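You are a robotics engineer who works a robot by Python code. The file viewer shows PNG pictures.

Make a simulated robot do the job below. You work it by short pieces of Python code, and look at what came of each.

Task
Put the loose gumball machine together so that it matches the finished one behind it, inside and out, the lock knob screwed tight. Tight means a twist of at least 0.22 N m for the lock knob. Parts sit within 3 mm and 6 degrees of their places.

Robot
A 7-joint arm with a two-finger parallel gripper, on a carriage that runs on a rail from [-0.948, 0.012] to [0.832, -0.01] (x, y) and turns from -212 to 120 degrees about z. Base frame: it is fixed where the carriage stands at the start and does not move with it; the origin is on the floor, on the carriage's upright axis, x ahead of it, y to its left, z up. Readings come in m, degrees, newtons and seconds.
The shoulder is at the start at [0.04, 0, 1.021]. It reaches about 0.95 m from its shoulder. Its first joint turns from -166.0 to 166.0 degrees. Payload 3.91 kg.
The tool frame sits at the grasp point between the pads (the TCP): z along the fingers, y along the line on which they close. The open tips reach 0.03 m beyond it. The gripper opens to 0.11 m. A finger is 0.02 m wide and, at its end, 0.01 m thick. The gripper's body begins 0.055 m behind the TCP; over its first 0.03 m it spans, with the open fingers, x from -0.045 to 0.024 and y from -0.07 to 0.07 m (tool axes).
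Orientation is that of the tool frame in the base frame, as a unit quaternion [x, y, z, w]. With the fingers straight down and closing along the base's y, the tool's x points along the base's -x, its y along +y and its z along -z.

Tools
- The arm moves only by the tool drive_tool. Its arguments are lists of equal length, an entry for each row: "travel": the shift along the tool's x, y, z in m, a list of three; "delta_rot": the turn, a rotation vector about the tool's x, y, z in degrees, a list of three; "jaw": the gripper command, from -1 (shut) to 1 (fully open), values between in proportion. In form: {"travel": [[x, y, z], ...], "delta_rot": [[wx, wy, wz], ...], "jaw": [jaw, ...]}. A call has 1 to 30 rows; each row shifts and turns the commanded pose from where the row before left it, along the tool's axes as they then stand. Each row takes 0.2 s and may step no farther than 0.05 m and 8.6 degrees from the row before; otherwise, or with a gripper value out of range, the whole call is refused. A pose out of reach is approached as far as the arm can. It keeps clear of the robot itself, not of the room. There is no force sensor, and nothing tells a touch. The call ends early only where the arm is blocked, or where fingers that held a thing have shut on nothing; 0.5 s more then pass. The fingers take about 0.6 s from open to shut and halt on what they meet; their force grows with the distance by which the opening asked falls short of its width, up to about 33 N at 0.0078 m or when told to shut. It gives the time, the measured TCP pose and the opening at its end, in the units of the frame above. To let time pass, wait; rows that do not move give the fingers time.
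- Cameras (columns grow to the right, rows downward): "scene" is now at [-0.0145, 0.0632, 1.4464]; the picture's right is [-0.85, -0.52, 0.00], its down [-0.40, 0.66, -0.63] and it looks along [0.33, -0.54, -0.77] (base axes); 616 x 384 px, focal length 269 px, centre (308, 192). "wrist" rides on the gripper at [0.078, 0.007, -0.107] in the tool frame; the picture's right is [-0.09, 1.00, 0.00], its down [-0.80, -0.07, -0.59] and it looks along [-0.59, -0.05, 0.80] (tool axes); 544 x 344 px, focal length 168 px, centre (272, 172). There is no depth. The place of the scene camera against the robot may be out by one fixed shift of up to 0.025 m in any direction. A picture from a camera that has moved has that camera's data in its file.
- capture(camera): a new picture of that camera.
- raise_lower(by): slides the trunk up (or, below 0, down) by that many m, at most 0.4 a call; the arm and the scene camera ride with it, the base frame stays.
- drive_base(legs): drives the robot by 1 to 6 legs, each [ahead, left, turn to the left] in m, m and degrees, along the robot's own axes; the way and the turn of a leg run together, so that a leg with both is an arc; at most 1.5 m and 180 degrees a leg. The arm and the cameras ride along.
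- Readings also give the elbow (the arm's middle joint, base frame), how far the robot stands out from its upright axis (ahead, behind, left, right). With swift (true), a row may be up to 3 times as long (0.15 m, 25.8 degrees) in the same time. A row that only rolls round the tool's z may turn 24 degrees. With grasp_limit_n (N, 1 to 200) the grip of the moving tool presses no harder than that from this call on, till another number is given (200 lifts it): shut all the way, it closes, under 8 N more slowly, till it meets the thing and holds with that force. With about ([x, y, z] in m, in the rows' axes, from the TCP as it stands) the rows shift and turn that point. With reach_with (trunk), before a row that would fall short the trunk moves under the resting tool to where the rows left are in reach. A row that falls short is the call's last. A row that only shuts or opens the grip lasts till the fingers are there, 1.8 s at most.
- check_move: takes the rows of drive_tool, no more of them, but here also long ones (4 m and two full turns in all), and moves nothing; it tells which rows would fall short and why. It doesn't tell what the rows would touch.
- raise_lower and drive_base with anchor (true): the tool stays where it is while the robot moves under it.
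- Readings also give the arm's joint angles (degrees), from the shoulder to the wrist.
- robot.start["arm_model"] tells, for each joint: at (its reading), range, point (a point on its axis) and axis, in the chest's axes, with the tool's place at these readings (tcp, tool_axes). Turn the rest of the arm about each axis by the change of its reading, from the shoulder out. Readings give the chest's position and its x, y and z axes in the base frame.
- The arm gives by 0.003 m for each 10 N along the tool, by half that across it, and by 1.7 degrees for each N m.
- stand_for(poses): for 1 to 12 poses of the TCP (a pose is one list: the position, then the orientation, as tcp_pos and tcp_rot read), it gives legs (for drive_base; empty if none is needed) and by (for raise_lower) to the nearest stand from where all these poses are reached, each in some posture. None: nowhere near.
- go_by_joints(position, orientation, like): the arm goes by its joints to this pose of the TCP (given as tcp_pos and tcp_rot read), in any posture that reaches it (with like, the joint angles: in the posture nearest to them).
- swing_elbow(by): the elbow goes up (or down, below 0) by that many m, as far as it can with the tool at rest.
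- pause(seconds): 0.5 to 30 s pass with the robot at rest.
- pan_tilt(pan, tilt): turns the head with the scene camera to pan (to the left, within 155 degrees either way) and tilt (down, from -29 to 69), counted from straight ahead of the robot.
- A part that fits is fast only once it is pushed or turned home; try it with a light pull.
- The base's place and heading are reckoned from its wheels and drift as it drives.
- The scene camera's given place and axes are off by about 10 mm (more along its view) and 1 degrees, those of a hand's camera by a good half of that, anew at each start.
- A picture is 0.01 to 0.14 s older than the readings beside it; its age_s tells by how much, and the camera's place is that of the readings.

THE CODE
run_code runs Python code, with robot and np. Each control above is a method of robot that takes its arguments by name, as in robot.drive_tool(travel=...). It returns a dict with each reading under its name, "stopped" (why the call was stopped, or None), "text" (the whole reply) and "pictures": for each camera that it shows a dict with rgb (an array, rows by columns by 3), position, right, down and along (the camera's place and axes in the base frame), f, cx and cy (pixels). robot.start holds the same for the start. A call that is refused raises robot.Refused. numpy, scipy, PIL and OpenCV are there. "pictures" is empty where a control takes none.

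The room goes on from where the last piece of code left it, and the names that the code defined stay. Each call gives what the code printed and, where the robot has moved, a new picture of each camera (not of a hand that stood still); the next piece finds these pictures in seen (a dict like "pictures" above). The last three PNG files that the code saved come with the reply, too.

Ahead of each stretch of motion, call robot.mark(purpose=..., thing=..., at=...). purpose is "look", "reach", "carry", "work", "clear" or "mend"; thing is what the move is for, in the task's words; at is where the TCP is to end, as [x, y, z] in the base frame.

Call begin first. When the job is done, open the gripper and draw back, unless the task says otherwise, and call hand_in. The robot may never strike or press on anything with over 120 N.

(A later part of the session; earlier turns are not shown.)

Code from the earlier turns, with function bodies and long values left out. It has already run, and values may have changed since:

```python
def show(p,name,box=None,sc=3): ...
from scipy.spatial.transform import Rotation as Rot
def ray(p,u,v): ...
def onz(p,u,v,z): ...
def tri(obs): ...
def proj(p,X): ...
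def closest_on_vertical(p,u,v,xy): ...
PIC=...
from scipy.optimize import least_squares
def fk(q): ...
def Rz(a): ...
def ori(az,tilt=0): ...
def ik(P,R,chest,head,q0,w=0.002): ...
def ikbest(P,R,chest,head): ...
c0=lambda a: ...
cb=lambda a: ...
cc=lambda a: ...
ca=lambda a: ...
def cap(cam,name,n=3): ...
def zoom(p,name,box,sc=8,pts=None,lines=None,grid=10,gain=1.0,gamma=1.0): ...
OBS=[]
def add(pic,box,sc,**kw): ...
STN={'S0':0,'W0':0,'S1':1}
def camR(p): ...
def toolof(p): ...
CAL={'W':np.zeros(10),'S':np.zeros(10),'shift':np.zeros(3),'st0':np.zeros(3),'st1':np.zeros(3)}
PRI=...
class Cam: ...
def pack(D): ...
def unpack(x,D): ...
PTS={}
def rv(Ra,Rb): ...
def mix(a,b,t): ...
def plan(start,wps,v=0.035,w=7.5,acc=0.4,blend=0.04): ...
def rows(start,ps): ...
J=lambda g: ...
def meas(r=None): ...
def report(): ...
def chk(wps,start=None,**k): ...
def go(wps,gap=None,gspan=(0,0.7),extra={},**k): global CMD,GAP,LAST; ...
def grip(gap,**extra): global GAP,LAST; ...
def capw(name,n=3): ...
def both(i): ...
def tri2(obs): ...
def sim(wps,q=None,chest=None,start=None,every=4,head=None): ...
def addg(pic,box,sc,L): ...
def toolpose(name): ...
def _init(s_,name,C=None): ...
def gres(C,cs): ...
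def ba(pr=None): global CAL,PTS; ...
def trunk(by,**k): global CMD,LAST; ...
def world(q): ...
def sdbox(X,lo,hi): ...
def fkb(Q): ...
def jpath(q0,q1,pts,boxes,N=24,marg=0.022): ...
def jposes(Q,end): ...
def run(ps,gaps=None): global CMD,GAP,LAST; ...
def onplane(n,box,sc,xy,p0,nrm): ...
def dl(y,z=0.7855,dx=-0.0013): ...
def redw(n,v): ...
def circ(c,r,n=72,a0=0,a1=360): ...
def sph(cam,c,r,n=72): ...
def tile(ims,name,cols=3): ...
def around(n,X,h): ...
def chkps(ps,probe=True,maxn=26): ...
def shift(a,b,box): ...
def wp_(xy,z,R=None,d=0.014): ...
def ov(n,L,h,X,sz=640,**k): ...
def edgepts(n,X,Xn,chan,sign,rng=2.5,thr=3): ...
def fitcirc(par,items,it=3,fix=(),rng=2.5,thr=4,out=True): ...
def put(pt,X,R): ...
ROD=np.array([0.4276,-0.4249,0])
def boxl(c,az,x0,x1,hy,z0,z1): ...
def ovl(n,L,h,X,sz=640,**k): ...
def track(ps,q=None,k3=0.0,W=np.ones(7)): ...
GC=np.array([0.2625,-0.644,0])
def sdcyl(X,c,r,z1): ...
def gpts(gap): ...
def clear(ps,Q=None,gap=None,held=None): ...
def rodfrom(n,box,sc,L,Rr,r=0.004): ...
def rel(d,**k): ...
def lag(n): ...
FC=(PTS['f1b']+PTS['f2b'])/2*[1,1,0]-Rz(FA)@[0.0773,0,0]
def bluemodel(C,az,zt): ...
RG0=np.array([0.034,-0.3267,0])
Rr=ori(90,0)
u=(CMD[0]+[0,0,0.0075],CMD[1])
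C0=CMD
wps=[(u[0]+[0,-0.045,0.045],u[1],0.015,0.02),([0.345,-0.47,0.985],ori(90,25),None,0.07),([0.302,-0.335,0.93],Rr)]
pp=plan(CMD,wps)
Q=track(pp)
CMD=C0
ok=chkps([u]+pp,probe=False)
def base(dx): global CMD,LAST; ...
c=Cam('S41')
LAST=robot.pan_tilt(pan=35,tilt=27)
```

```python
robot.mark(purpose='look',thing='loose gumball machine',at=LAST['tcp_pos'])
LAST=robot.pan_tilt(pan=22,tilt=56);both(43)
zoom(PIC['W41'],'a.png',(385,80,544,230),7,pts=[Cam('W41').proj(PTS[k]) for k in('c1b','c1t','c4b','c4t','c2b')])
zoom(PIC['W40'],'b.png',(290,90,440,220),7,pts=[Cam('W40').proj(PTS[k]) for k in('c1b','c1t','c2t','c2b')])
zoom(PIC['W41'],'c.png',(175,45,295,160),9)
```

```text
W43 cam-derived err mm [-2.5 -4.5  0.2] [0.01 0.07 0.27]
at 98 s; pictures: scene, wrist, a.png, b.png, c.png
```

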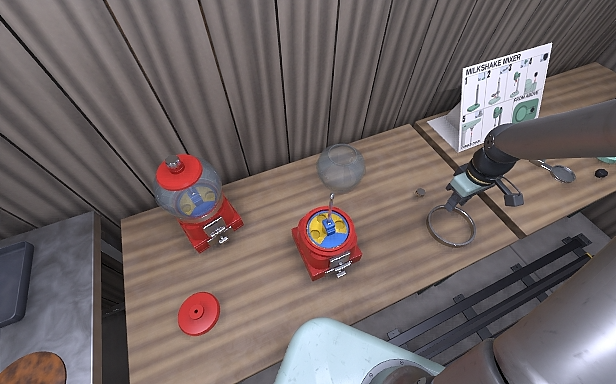

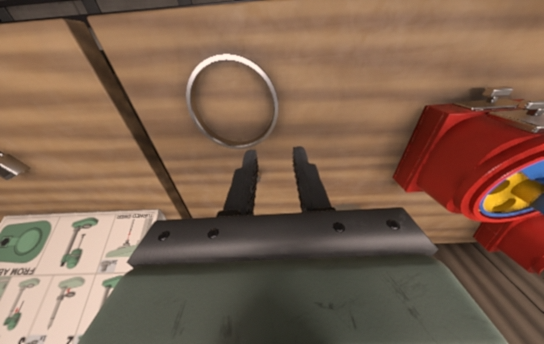

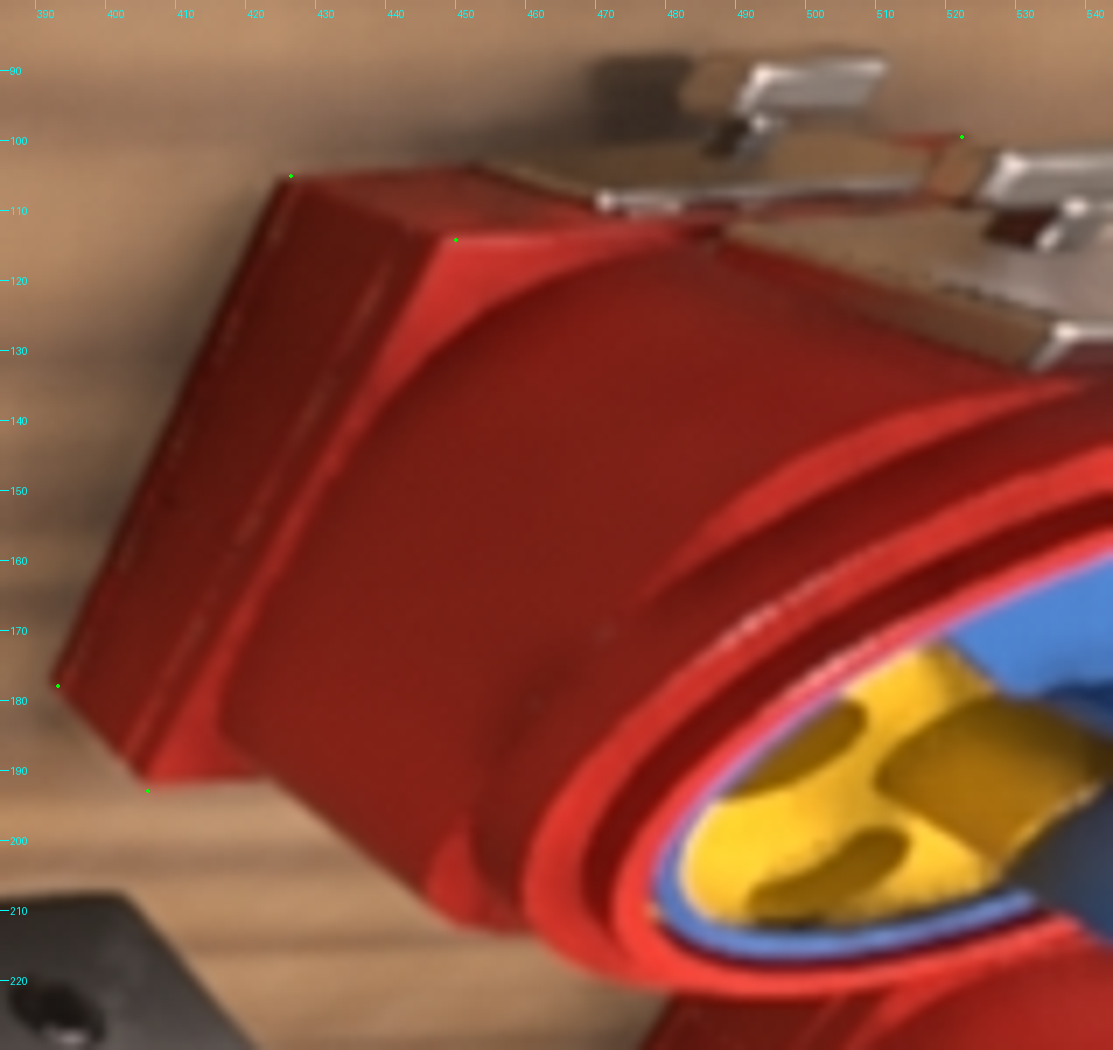

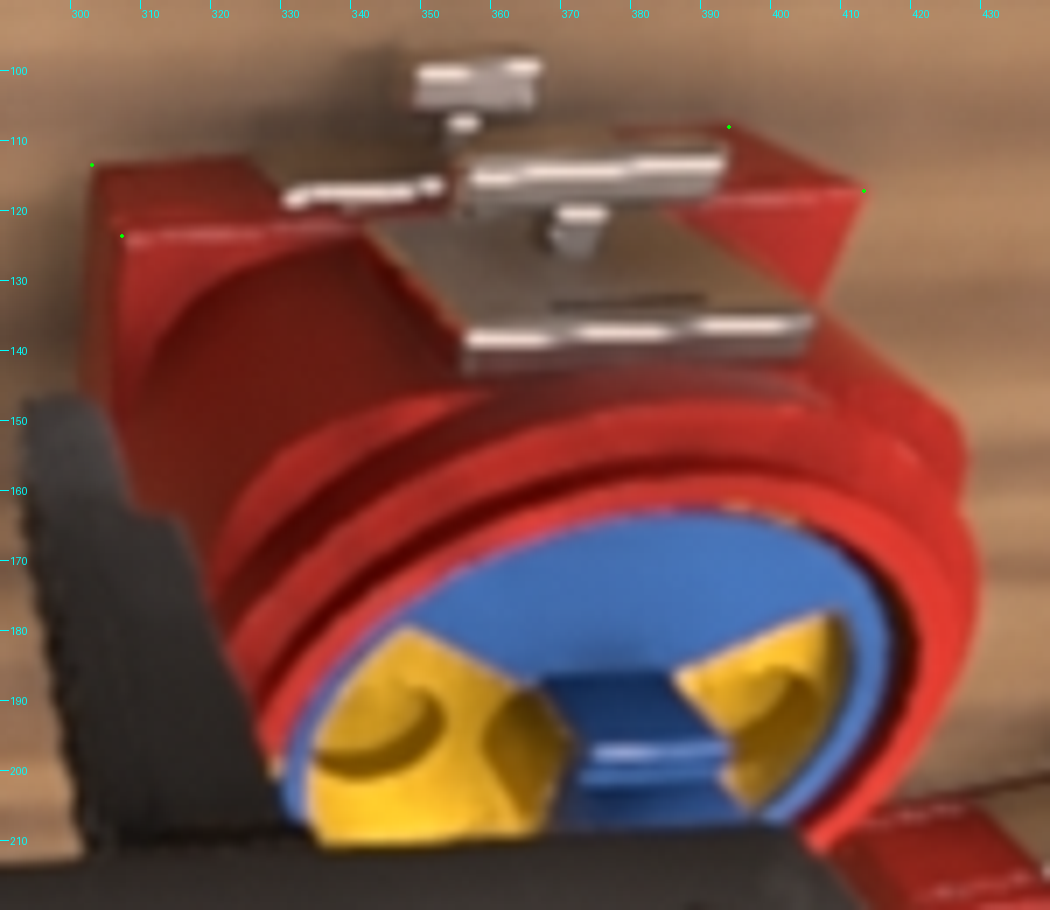

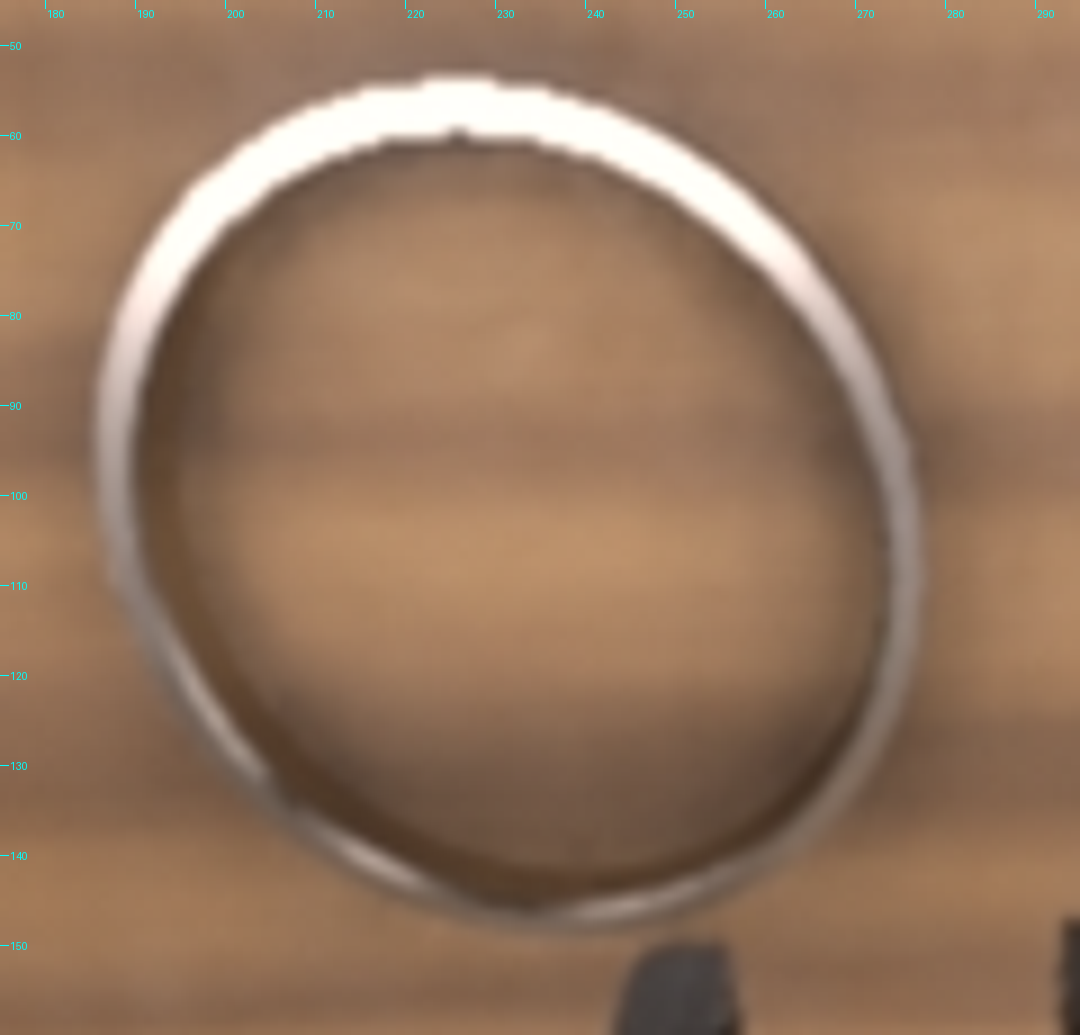

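```python
add('W40',(290,90),7,c1b=(92,166),c1t=(122,238),c2b=(729,126),c2t=(868,190))
add('W41',(385,80),7,c1b=(277,178),c1t=(441,236),c4b=(50,682),c4t=(141,787),c2b=(950,134))
STN['W41']=2;CAL['st2']=np.zeros(3);PRI['st2']=[.004,.002,.002]
ba(['st2','nW41','nW40','rodtop','c4b','c4t'])
OBS=[o for o in OBS if o[0]!='W41'];del STN['W41'];st2=CAL.pop('st2');CAL.pop('nW41')
def new(X):
    b=np.array([0.5183,-0.0045,0]);return b+Rz(-np.degrees(st2[2]))@(np.array(X)-b-[st2[0],st2[1],0])
print(new(ROD),new(RG0))
B=[-.3,0,1];ro_=('x','y','z','ro');ri_=('x','y','z','ri')
rg=fitcirc(dict(x=0.034,y=-0.3267,z=0.7615,ro=0.0705,ri=0.0655),[(n,k,(0,356),B,sg) for n in('W40','W38','W36','W34') for k,sg in[(ro_,1),(ri_,-1)]],rng=1.5,it=5)
rg2=fitcirc({**rg,'x':rg['x']-0.002},[('W41',ro_,(0,356),B,1),('W41',ri_,(0,356),B,-1)],fix=('z',),it=5)
rg3=fitcirc({**rg,'x':rg['x']-0.002},[('W43',ro_,(0,356),B,1),('W43',ri_,(0,356),B,-1)],fix=('z',),it=5)
print(Cam('W41').P,Cam('W43').P)
```

```text
st2 [ 0.0029 -0.0005 -0.0001] [0.0011 0.0008 0.0018]
nW40 [-0.0001 -0.     -0.0001  0.0002 -0.      0.0002] [0.0003 0.0003 0.0004 0.0011 0.0011 0.0011]
nW41 [ 0.     -0.      0.0001 -0.0003 -0.0001  0.0002] [0.0004 0.0004 0.0004 0.0011 0.0012 0.0012]
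rodtop [ 0.4275 -0.4252  1.0394] [0.0003 0.0003 0.0005]
c4b [ 0.3487 -0.4997  0.7439] [0.002  0.0026 0.0033]
c4t [ 0.3505 -0.5034  0.7876] [0.0019 0.0025 0.0026]
rms 0.2897189756525444 [(('S0', 'f1b'), array([-0.7,  0.8])), (('S0', 'tab3'), array([ 1.8, -0.5])), (('W0', 'bluetop'), array([-0.9,  0.6])), (('S2', 'rodtop'), array([ 0.1, -1.3])), (('S2', 'tab2'), array([-1.1, -0.4])), (('W3', 'c3t'), array([-1. , -1.3])), (('W5', 'c2t'), array([-1., -0.]))]
[ 0.4248 -0.4244  0.    ] [ 0.0312 -0.3262  0.    ]
{'x': 0.0323, 'y': -0.324, 'z': 0.7577, 'ro': 0.0709, 'ri': 0.0655}
[('W40', 77, 0.21), ('W40', 69, 0.3), ('W38', 59, 0.3), ('W38', 46, 0.56), ('W36', 61, 0.51), ('W36', 56, 0.51), ('W34', 63, 0.2), ('W34', 70, 0.5)]
{'x': 0.0312, 'y': -0.3242, 'z': 0.7577, 'ro': 0.0719, 'ri': 0.0657}
[('W41', 86, 0.21), ('W41', 89, 0.41)]
{'x': 0.0313, 'y': -0.3238, 'z': 0.7577, 'ro': 0.0724, 'ri': 0.0661}
[('W43', 84, 0.21), ('W43', 89, 0.39)]
[ 0.0969 -0.3344  0.9288] [ 0.0965 -0.3335  0.9304]
at 98 s; pictures: none, as the robot has not moved
```

```python
ROD_old=ROD.copy();FC_old=FC.copy();GC_old=GC.copy();ROD=new(ROD);FC=new(FC);GC=new(GC)
CMD=(np.array([0.0968,-0.334,0.9293]),Rot.from_rotvec([0.03,0.12,0.26],degrees=True).as_matrix()@CMD[1])
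P=np.array([0.0998,-0.3235,0.7765])
robot.mark(purpose='reach',thing='metal ring',at=P.tolist())
go([(P,Rr)],v=0.028,gap=0.026);capw('W44');grip(0);both(45)
robot.mark(purpose='carry',thing='metal ring',at=(ROD+[0.0685,0,0.902]).tolist())
rel([0,0,0.015],v=0.005,acc=0.15);both(46)
tile([zoom(PIC[n],None,(105,70,325,230),3.2) for n in('W44','W45','W46')]+[zoom(PIC['S46'],None,(410,180,505,250),7.3)],'a.png',2)
```

```text
8 rows t 100.1 stop None tcp [ 0.0981 -0.324   0.7767] err mm [-1.7 -0.5  0.2] rot err(base) [ 0.16 -0.    0.16] gap 0.0258 q [20.2, 55.7, 16.1, 106.5, -36.2, 23.0, -23.5] chest [0.5173, -0.0076, 1.1169]
W44 cam-derived err mm [-0.6  0.7 -0.8] [ 0.04 -0.06  0.17]
t 100.6 stop None tcp [ 0.0981 -0.3241  0.7767] err mm [-1.7 -0.6  0.2] rot err(base) [ 0.16 -0.    0.16] gap 0.0066 q [20.2, 55.7, 16.0, 106.5, -36.2, 23.0, -23.5] chest [0.5173, -0.0076, 1.1169]
W45 cam-derived err mm [-0.6  0.5 -0.8] [ 0.03 -0.02  0.21]
4 rows t 102.0 stop None tcp [ 0.0994 -0.3232  0.7908] err mm [-0.4  0.3 -0.7] rot err(base) [ 0.08 -0.08  0.24] gap 0.0065 q [21.0, 53.9, 17.2, 107.2, -35.4, 24.4, -24.2] chest [0.5173, -0.0076, 1.1169]
W46 cam-derived err mm [-1.  -0.7 -0.8] [ 0.03 -0.14  0.13]
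at 102 s; pictures: scene, wrist, a.png
```

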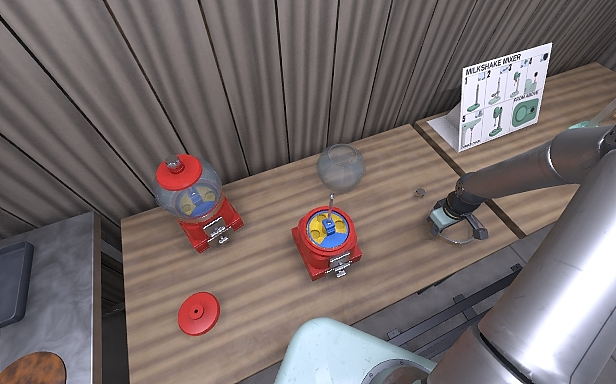

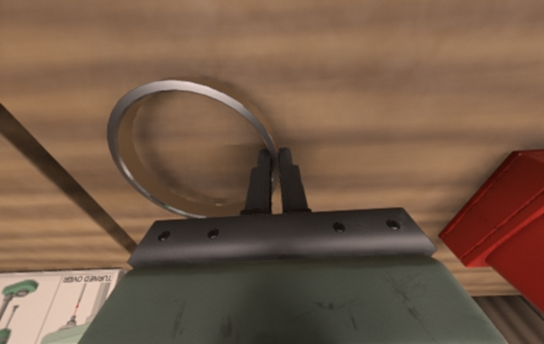

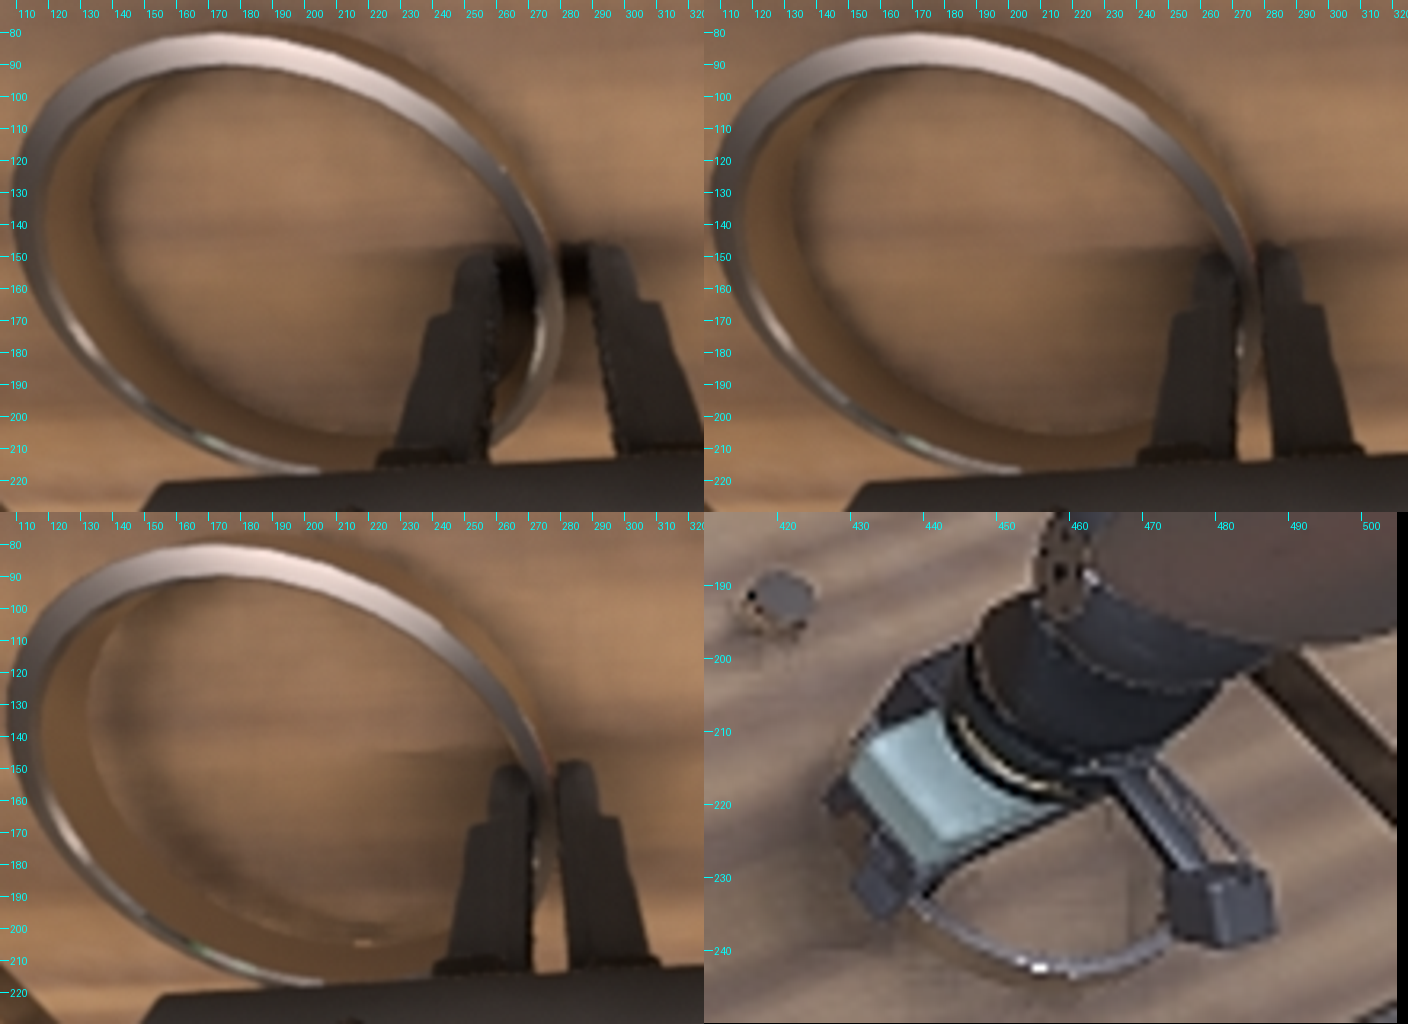

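```python
rg=fitcirc(dict(x=0.0312,y=-0.3237,z=0.759,ro=0.0715,ri=0.0655),[(n,k,a,B,sg) for n,a in[('W41',(0,356)),('W43',(0,356)),('W44',(0,356))] for k,sg in[(ro_,1),(ri_,-1)]],it=5)
r46=fitcirc({**rg,'z':rg['z']+0.0145},[('W46',k,(0,356),B,sg) for k,sg in[(ro_,1),(ri_,-1)]],it=5,fix=('ro','ri'))
c=Cam('W46');rh=rg['z']-0.7415;rc=c.T.T@(np.array([r46['x'],r46['y'],r46['z']-rh])-c.P);print(rc,rh)
w4=[(CMD[0]+[0,0,0.06],Rr,0.02,0.04),(*put(rc,[0.22,-0.38,1.05],Rr),0.03,0.08),(*put(rc,ROD+[-0.09,0.01,1.062],Rr),0.03,0.04),(*put(rc,ROD+[0.018,0,1.058],Rr),0.025,0.015),(*put(rc,ROD+[0.018,0,0.93],Rr),0.02,0.02),(*put(rc,ROD+[0.006,0,0.888],Rr),0.01)]
p4=plan(CMD,w4,acc=0.15);Q4=track(p4);print(len(p4),Q4[-1].round());clear(p4,Q4,0.007,held=rc+circ([0,0,0],0.071,60))
if abs(rc[0])<0.004 and abs(rc[1]+0.0685)<0.003 and chkps(p4):
    go(w4,acc=0.17);both(47);print(shift('W46','W47',(150,76,200,94)))
    show(PIC['W47'],'a.png',None,2.5);zoom(PIC['S47'],'b.png',(260,130,400,290),6)
```

```text
{'x': 0.0316, 'y': -0.3241, 'z': 0.7576, 'ro': 0.0719, 'ri': 0.0658}
[('W41', 85, 0.33), ('W41', 89, 0.41), ('W43', 83, 0.59), ('W43', 89, 0.41), ('W44', 66, 1.08), ('W44', 73, 0.43)]
{'x': 0.0306, 'y': -0.3247, 'z': 0.7713, 'ro': 0.0719, 'ri': 0.0658}
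[('W46', 72, 0.48), ('W46', 63, 0.33)]
[-0.0009 -0.0688  0.0356] 0.016068007605637424
35 [-18.  31.  35. 129. -36.  30.  35.]
hand {'rod': (0.021, 19), 'body': (0.013, 34), 'foot': (0.058, 34), 'fin': (0.174, 28), 'finfoot': (0.204, 34), 'globe': (0.127, 34), 'table': (0.017, 0), 'wall': (0.305, 24)}
arm {'rod': (0.036, 34), 'body': (0.154, 34), 'foot': (0.199, 34), 'fin': (0.202, 31), 'finfoot': (0.282, 34), 'globe': (0.245, 0), 'table': (0.158, 0), 'wall': (0.33, 34)}
26 every row is in reach
35 rows t 109.8 stop None tcp [ 0.4996 -0.4216  0.924 ] err mm [-0.   1.9  0.4] rot err(base) [ 0.08 -0.08  0.32] gap 0.0065 q [-18.1, 31.1, 34.1, 128.7, -35.4, 29.7, 33.5] chest [0.5173, -0.0076, 1.1164]
W47 cam-derived err mm [-0.9  1.4 -1.2] [ 0.1  -0.14  0.2 ]
(array([-0.51, -0.62], dtype=float32), 0.876)
at 110 s; pictures: scene, wrist, a.png, b.png
```

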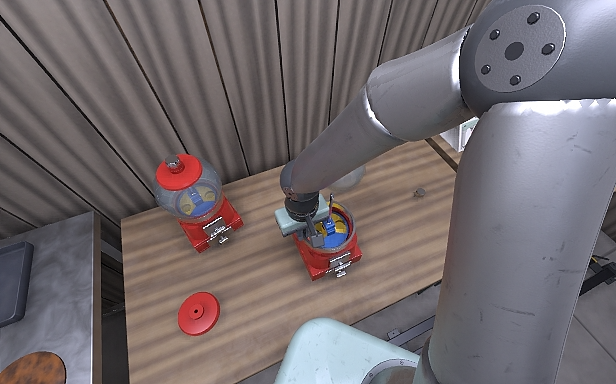

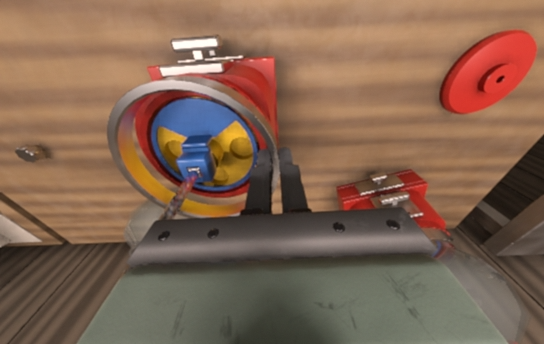

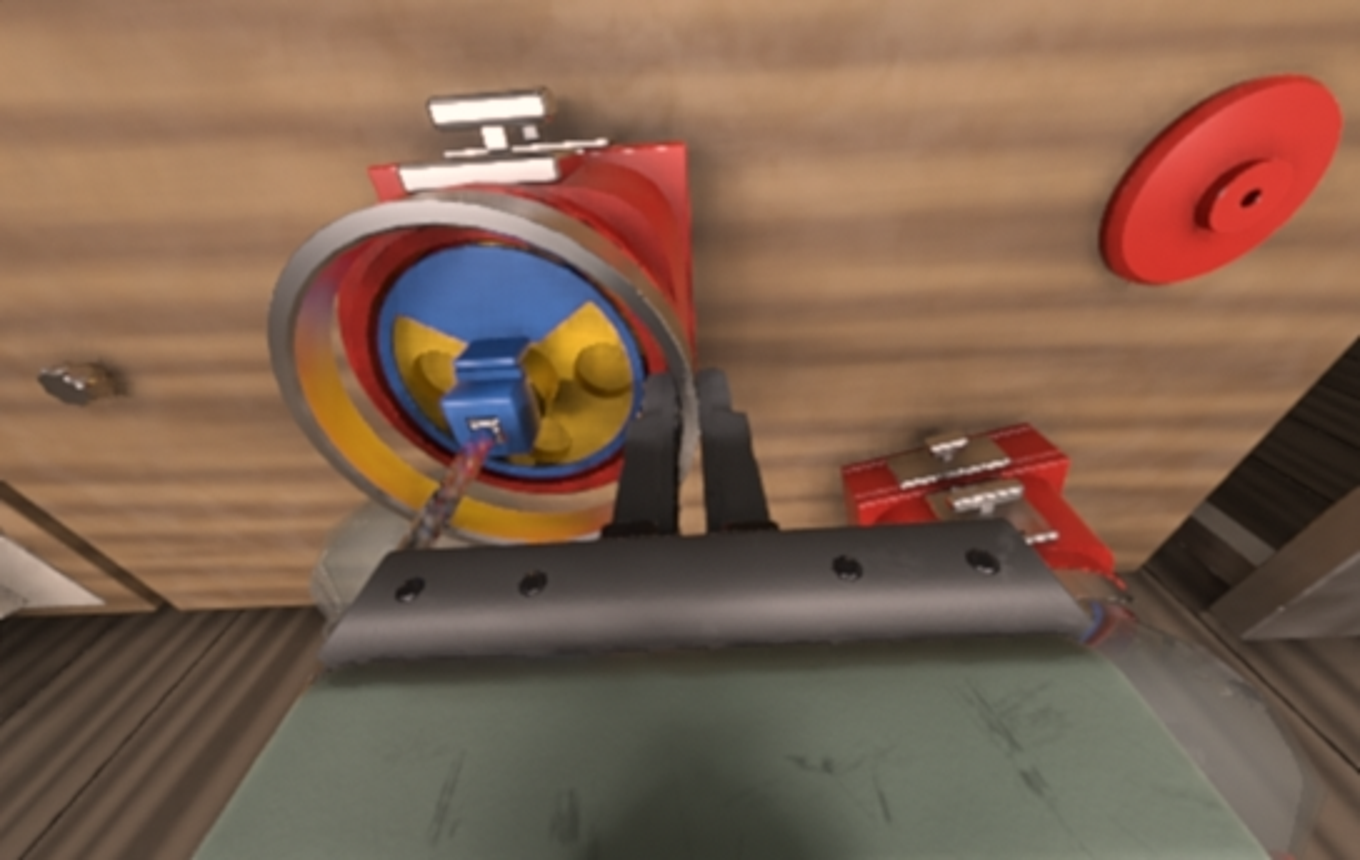

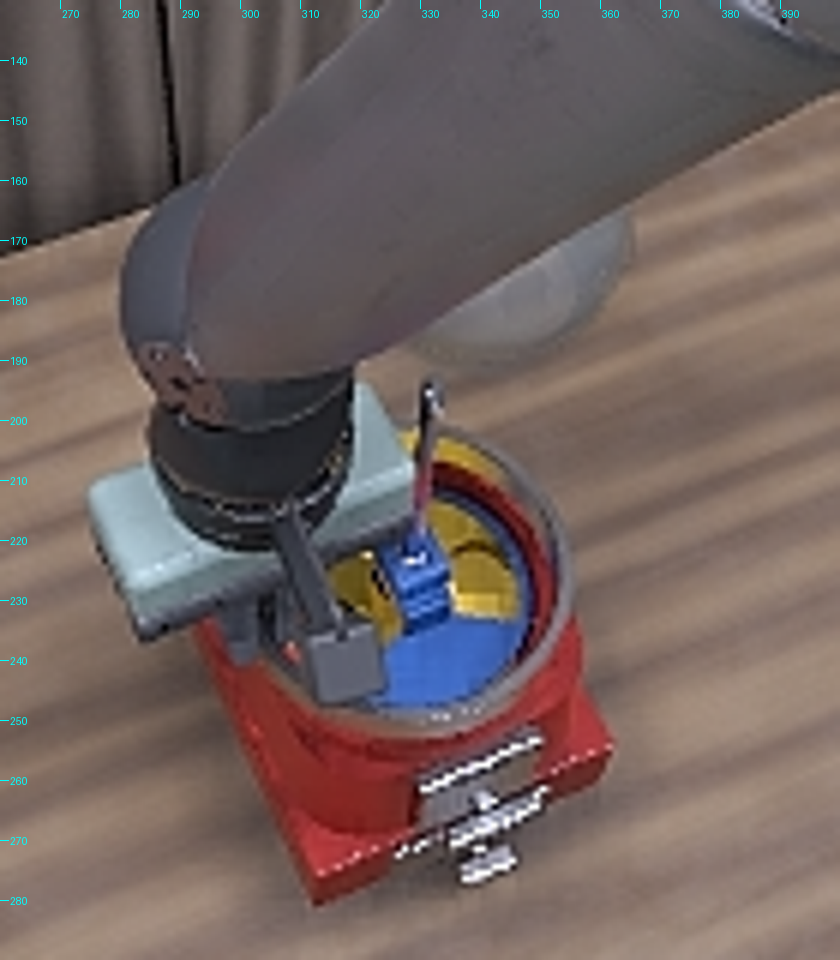

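```python
c=Cam('W47');BR=[-.5,0,1]
b47=fitcirc(dict(x=ROD[0],y=ROD[1],z=0.8708,r=0.0547),[('W47',('x','y','z','r'),(0,356),BR,1)],fix=('z',),it=5)
r47=fitcirc({**rg,'x':(c.P+c.T@rc)[0],'y':(c.P+c.T@rc)[1],'z':(c.P+c.T@rc)[2]+rh},[('W47',k,(0,356),[-.5,0,1],sg) for k,sg in[(ro_,1),(ri_,-1)]],it=5,fix=('ro','ri'))
print(c.P+c.T@rc,c.onz(486/2.5,429/2.5,0.9055),c.onz(686/2.5,142/2.5,0.7887)-PTS['c2t']+ROD_old,c.onz(367/2.5,167/2.5,0.7889)-PTS['c1t']+ROD_old,ROD)
zoom(PIC['W47'],'a.png',(100,50,310,230),6,pts=np.vstack([c.proj(circ([b47['x'],b47['y'],0.8721],0.0582)),c.proj(circ([r47['x'],r47['y'],r47['z']],rg['ro'])),c.proj(circ([r47['x'],r47['y'],r47['z']],rg['ri'])),c.proj(circ([r47['x'],r47['y'],r47['z']-rh],rg['ro']))]))
```

```text
{'x': 0.4258, 'y': -0.4248, 'z': 0.8708, 'r': 0.055}
[('W47', 87, 0.1)]
{'x': 0.4305, 'y': -0.4232, 'z': 0.9034, 'ro': 0.0719, 'ri': 0.0658}
[('W47', 67, 0.51), ('W47', 70, 0.35)]
[ 0.4306 -0.4236  0.8876] [ 0.4257 -0.4244  0.9055] [ 0.4277 -0.4234 -0.0002] [ 0.4269 -0.424  -0.0001] [ 0.4248 -0.4244  0.    ]
at 110 s; pictures: a.png
```

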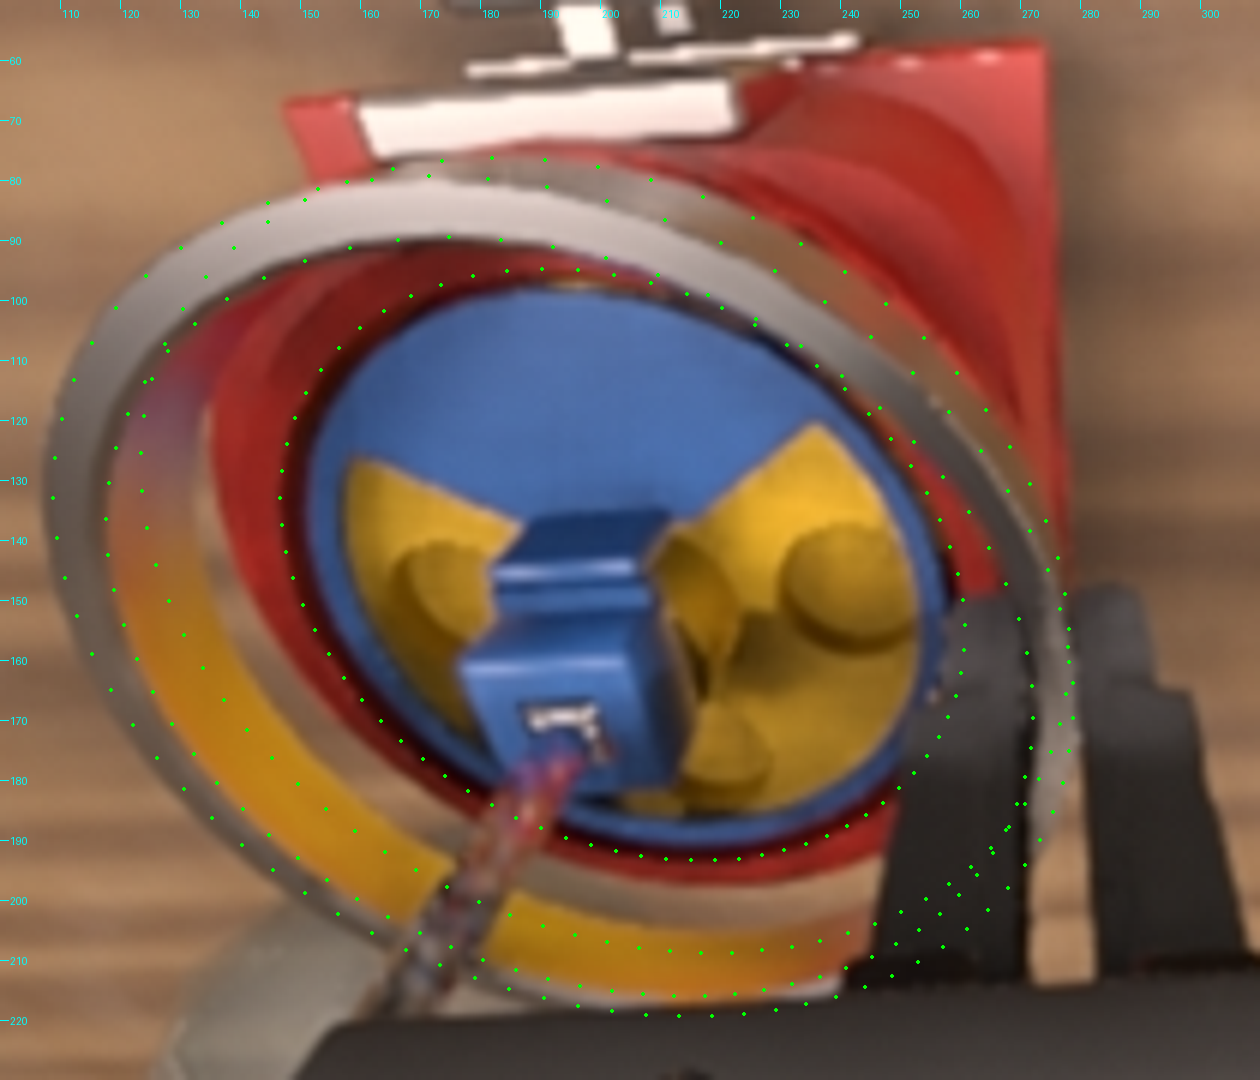

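```python
def fitring(n,par,items,fix=(),it=5,rng=2.5):
    c=Cam(n);keys=[k for k in par if k not in fix];par=dict(par)
    def pts(p,kr,kz,A): return np.array([p['x'],p['y'],p['z']])+(np.stack([np.cos(A),np.sin(A),0*A],1)*p[kr]+[0,0,p.get(kz,0)])@Rot.from_rotvec([p['tx'],p['ty'],0]).as_matrix().T
    for _ in range(it):
        E=[]
        for kr,kz,(a0,a1),chan,sg in items:
            A=np.radians(np.arange(a0,a1,3.));e,nr,ok=edgepts(n,pts(par,kr,kz,A),pts(par,kr,kz,A+.01),chan,sg,rng,4);E.append((kr,kz,A[ok],e[ok],nr[ok]))
        def f(x,sp=False):
            p={**par,**dict(zip(keys,x))};r=[((c.proj(pts(p,kr,kz,A))-e)*nr).sum(1) for kr,kz,A,e,nr in E];return r if sp else np.concatenate(r)
        o=least_squares(f,[par[k] for k in keys],loss='cauchy',f_scale=0.4,x_scale=1e-3);par.update(zip(keys,o.x))
    print({k:round(float(v),4) for k,v in par.items()},[(len(r),round(float(np.median(np.abs(r))),2)) for r in f(o.x,True) if len(r)])
    return par,np.vstack([c.proj(pts(par,kr,kz,A)) for kr,kz,A,e,nr in E])
p0=dict(x=r47['x'],y=r47['y'],z=r47['z'],tx=0,ty=0,ro=0.0719,ri=0.0658,h=-0.018,rl=0.061,hl=-0.018,hm=-0.015)
its=[('ro','0',(20,240),[-.5,0,1],1),('ri','0',(20,240),[-.5,0,1],-1),('ro','h',(35,85),[-1,1,0],1),('rl','hl',(175,290),[0,1,0],-1),('ri','hm',(205,285),[0,0,1],1)]
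pr,U=fitring('W47',p0,its,fix=('z','hl'));zoom(PIC['W47'],'a.png',(100,50,310,230),6,pts=U)
zoom(PIC['W2'],'b.png',(360,45,450,130),12,gamma=.9);zoom(PIC['W40'],'c.png',(440,235,544,305),12,gamma=.8)
```

```text
{'x': 0.4302, 'y': -0.4238, 'z': 0.9034, 'tx': 0.0208, 'ty': -0.0142, 'ro': 0.0723, 'ri': 0.0667, 'h': -0.0191, 'rl': 0.056, 'hl': -0.018, 'hm': -0.0145} [(61, 0.25), (72, 0.31), (17, 0.3), (37, 0.49), (26, 0.39)]
at 110 s; pictures: a.png, b.png, c.png
```

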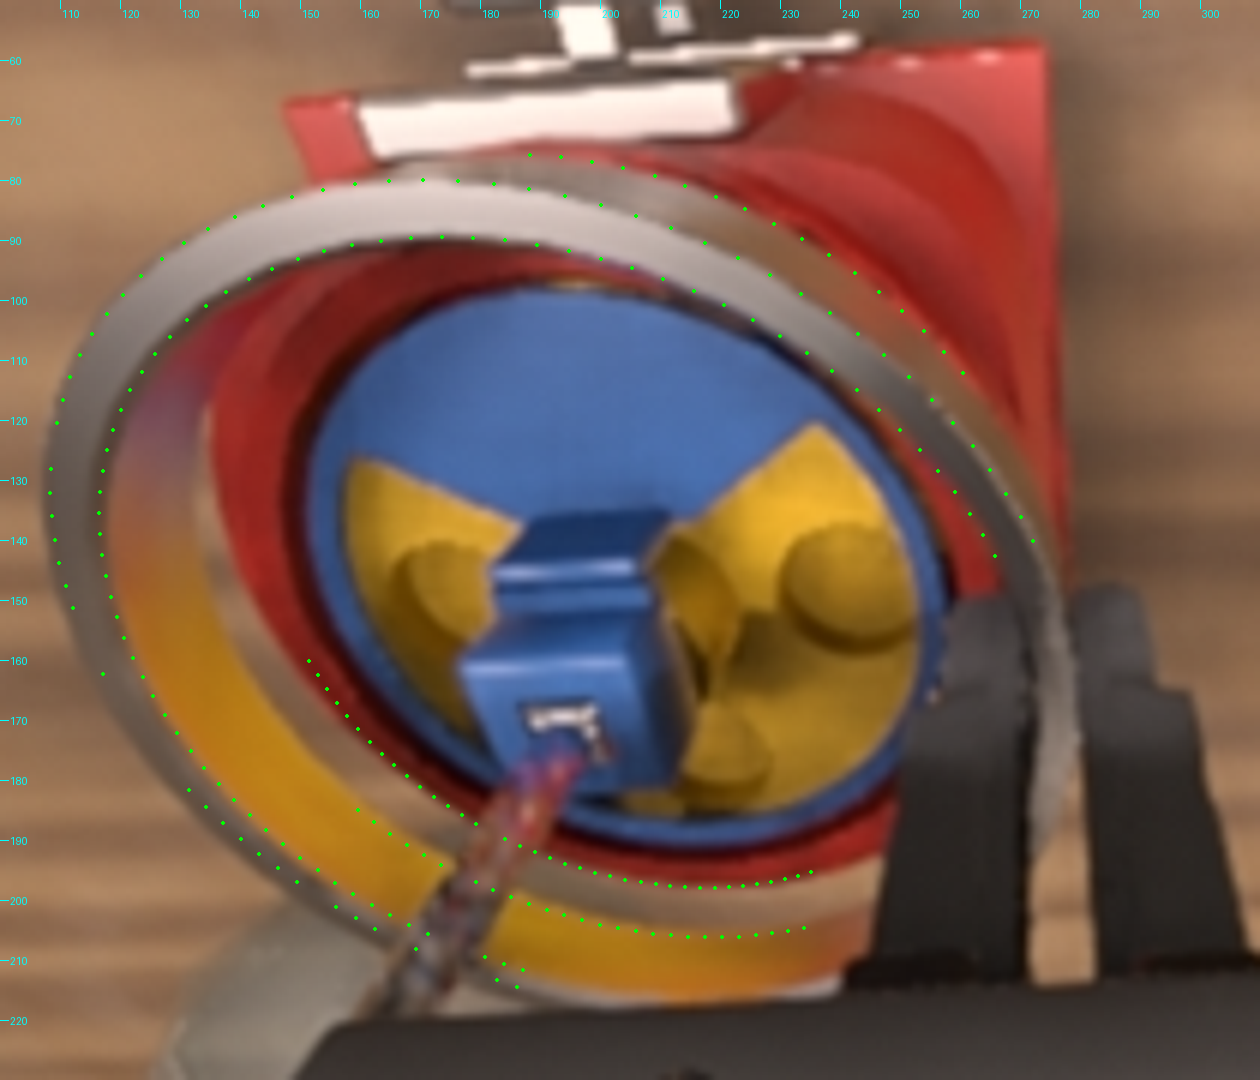

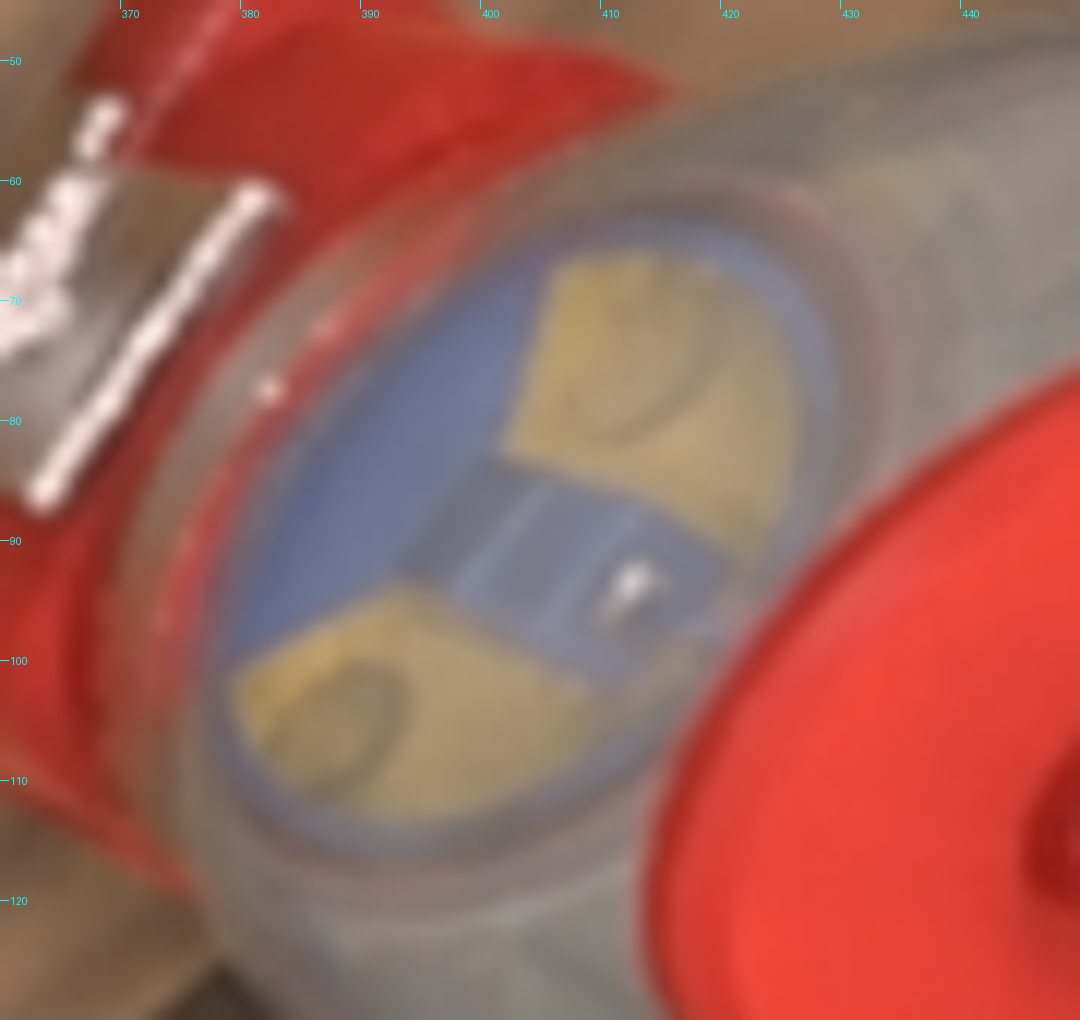

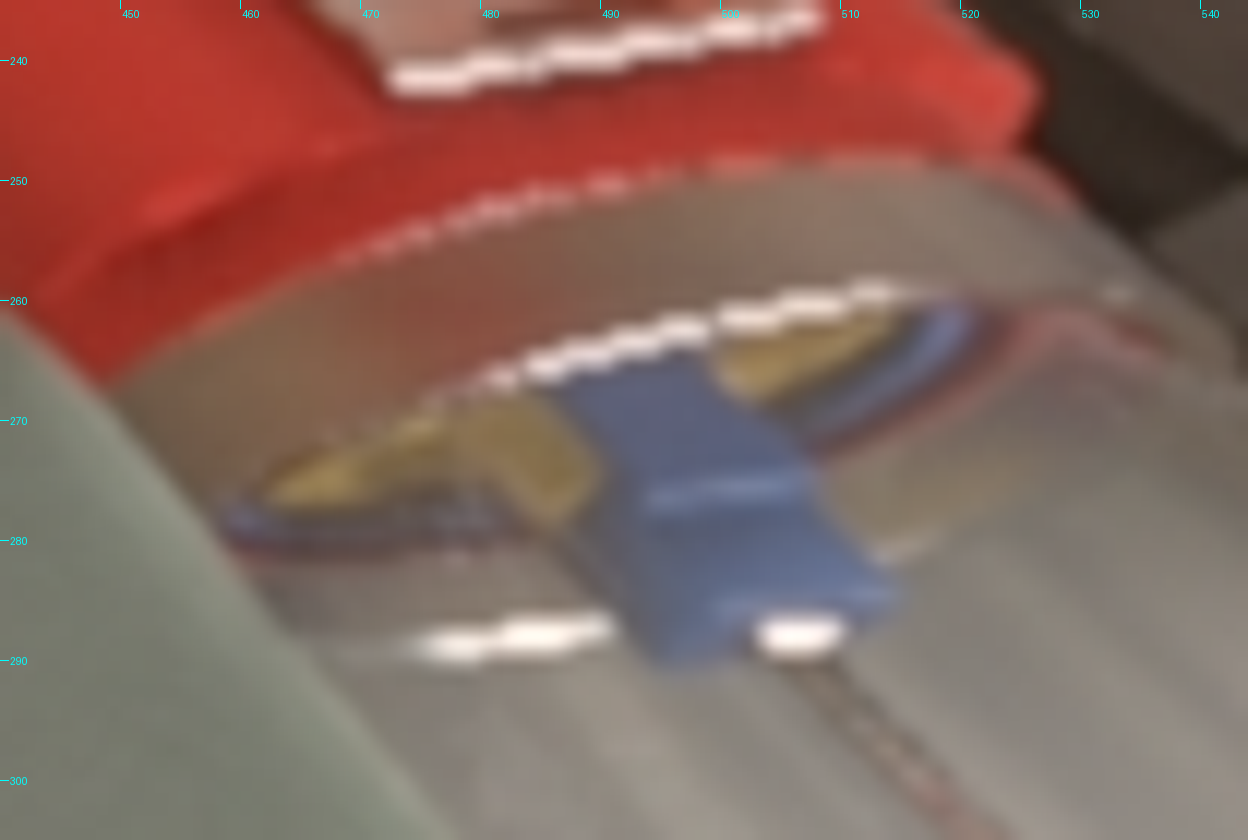

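```python
ROD=np.array([0.4258,-0.4247,0]);CMD=(c.P.copy(),CMD[1]);d=np.array([-0.0045,-0.0011,0])
robot.mark(purpose='carry',thing='metal ring',at=(CMD[0]+d+[0,0,-0.0205]).tolist())
go([(CMD[0]+d+[0,0,-0.008],Rr,0.006,0.003),(CMD[0]+d+[0,0,-0.0205],Rr,0.004)],acc=0.15);both(48);print(lag('W48'),shift('W47','W48',(105,100,130,170)))
c=Cam('W48')
b48=fitcirc(dict(x=ROD[0],y=ROD[1],z=0.8708,r=0.0547),[('W48',('x','y','z','r'),(60,300),BR,1)],fix=('z',),it=5)
its=[('ro','0',(20,240),[-.5,0,1],1),('ri','0',(20,240),[-.5,0,1],-1)]
pr2,U=fitring('W48',dict(x=ROD[0],y=ROD[1],z=pr['z']+c.P[2]-Cam('W47').P[2],tx=0,ty=0,ro=0.0723,ri=0.0667),its,fix=('z',));zoom(PIC['W48'],'a.png',(100,50,310,230),6)
```

```text
6 rows t 111.2 stop None tcp [ 0.4963 -0.4234  0.9043] err mm [1.5 0.1 1.4] rot err(base) [ 0.08 -0.08  0.32] gap 0.0065 q [-20.3, 33.5, 31.0, 128.5, -38.1, 27.3, 35.3] chest [0.5173, -0.0075, 1.1164]
W48 cam-derived err mm [ 0.8 -1.5 -0. ] [ 0.11 -0.1   0.24]
[ 0.0011 -0.0007  0.0007] (array([-0.48,  1.13], dtype=float32), 0.724)
{'x': 0.4265, 'y': -0.4249, 'z': 0.8708, 'r': 0.0545}
[('W48', 52, 0.1)]
{'x': 0.4262, 'y': -0.4265, 'z': 0.8834, 'tx': 0.0162, 'ty': -0.0338, 'ro': 0.0735, 'ri': 0.0677} [(66, 0.52), (63, 0.41)]
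at 111 s; pictures: scene, wrist, a.png
```

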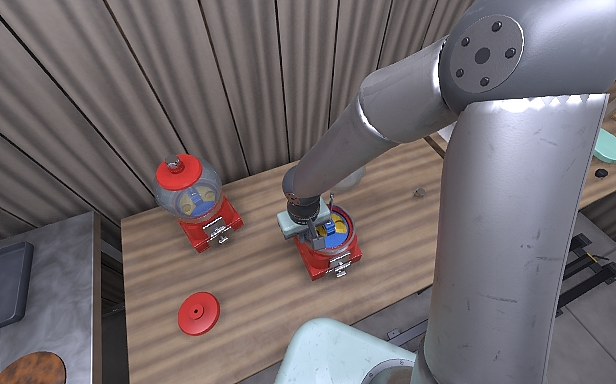

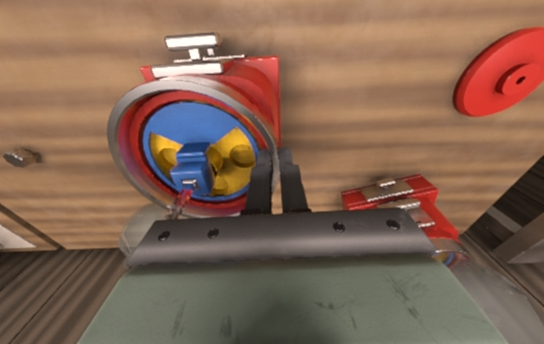

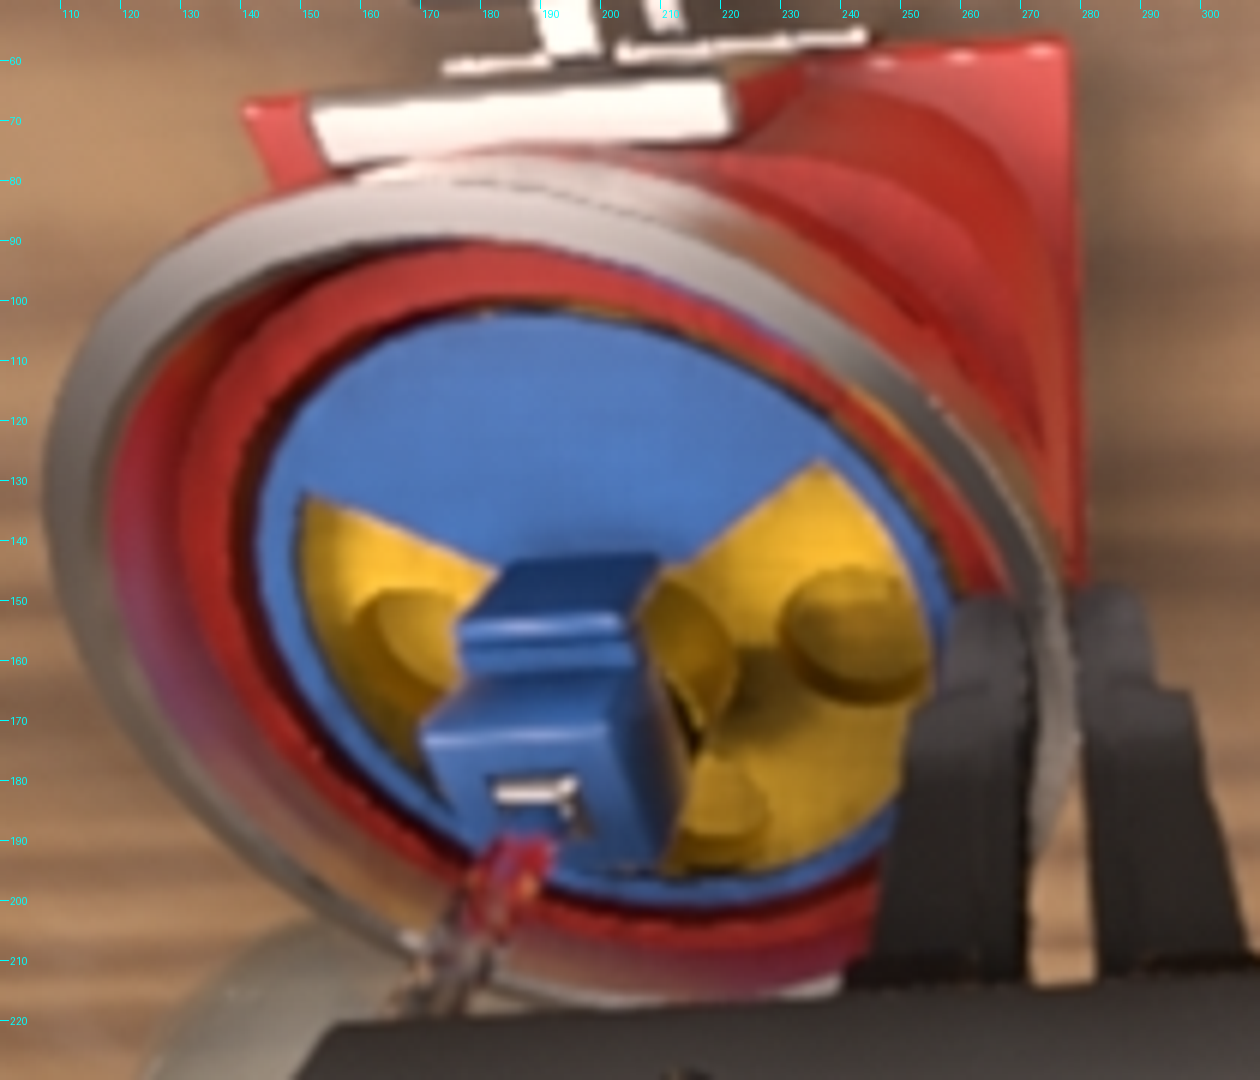

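```python
robot.mark(purpose='work',thing='metal ring',at=(CMD[0]+[0,0,-0.002]).tolist())
rel([0,0.0004,-0.0025],v=0.003);capw('W49');print(lag('W49'))
robot.mark(purpose='clear',thing='metal ring',at=(CMD[0]+[0.01,0,0.05]).tolist())
run([(CMD[0]+[0,0,0.001],CMD[1]),(CMD[0]+[0,0,0.002],CMD[1]),(CMD[0]+[0,0,0.002],CMD[1])],[0.02]*3);both(50)
def enh(n,box,sc,lines=None):
    p=dict(PIC[n]);a=p['rgb'];x=(a[...,2]+10)/(a[...,0]+10);sub=x[max(box[1],0):box[3],max(box[0],0):box[2]];lo,hi=np.percentile(sub,[1,99]);p['rgb']=np.repeat(np.clip((x-lo)/(hi-lo),0,1)[...,None],3,2)*255
    return zoom(p,None,box,sc,lines=lines)
zoom(PIC['W50'],'a.png',(100,50,310,230),6)
tile([zoom(PIC['W30'],None,(355,0,525,150),4.5,gain=1.4),enh('W30',(355,0,525,150),4.5),zoom(PIC['W3'],None,(400,70,513,170),6.75,gain=1.4),enh('W3',(400,70,513,170),6.75)],'b.png',2)
tile([zoom(PIC['W26'],None,(100,0,220,106),6.3,gain=1.4),zoom(PIC['W27'],None,(110,0,230,106),6.3,gain=1.4),zoom(PIC['W0'],None,(0,170,102,260),7.4,gain=1.4),zoom(PIC['W48'],None,(424,238,544,344),6.3,gain=1.4)],'c.png',2)
```

```text
2 rows t 111.8 stop None tcp [ 0.4963 -0.4234  0.9043] err mm [ 1.5 -0.3  3.9] rot err(base) [0.   0.   0.24] gap 0.0065 q [-20.5, 33.5, 30.8, 128.5, -38.2, 27.1, 35.5] chest [0.5173, -0.0072, 1.1165]
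W49 cam-derived err mm [ 0.4 -1.8  3.5] [-0.17 -0.    0.23]
[ 0.0009 -0.0011  0.0037]
t 112.5 stop None tcp [ 0.4962 -0.4232  0.9043] err mm [ 1.4 -0.1  1.9] rot err(base) [-0.24 -0.08 -0.16] gap 0.0193 q [-20.5, 33.4, 30.7, 128.6, -38.1, 27.0, 35.8] chest [0.519, -0.0061, 1.1162]
W50 cam-derived err mm [ 1.2 -0.8  0.8] [-0.13  0.   -0.25]
at 113 s; pictures: scene, wrist, a.png, b.png, c.png
```

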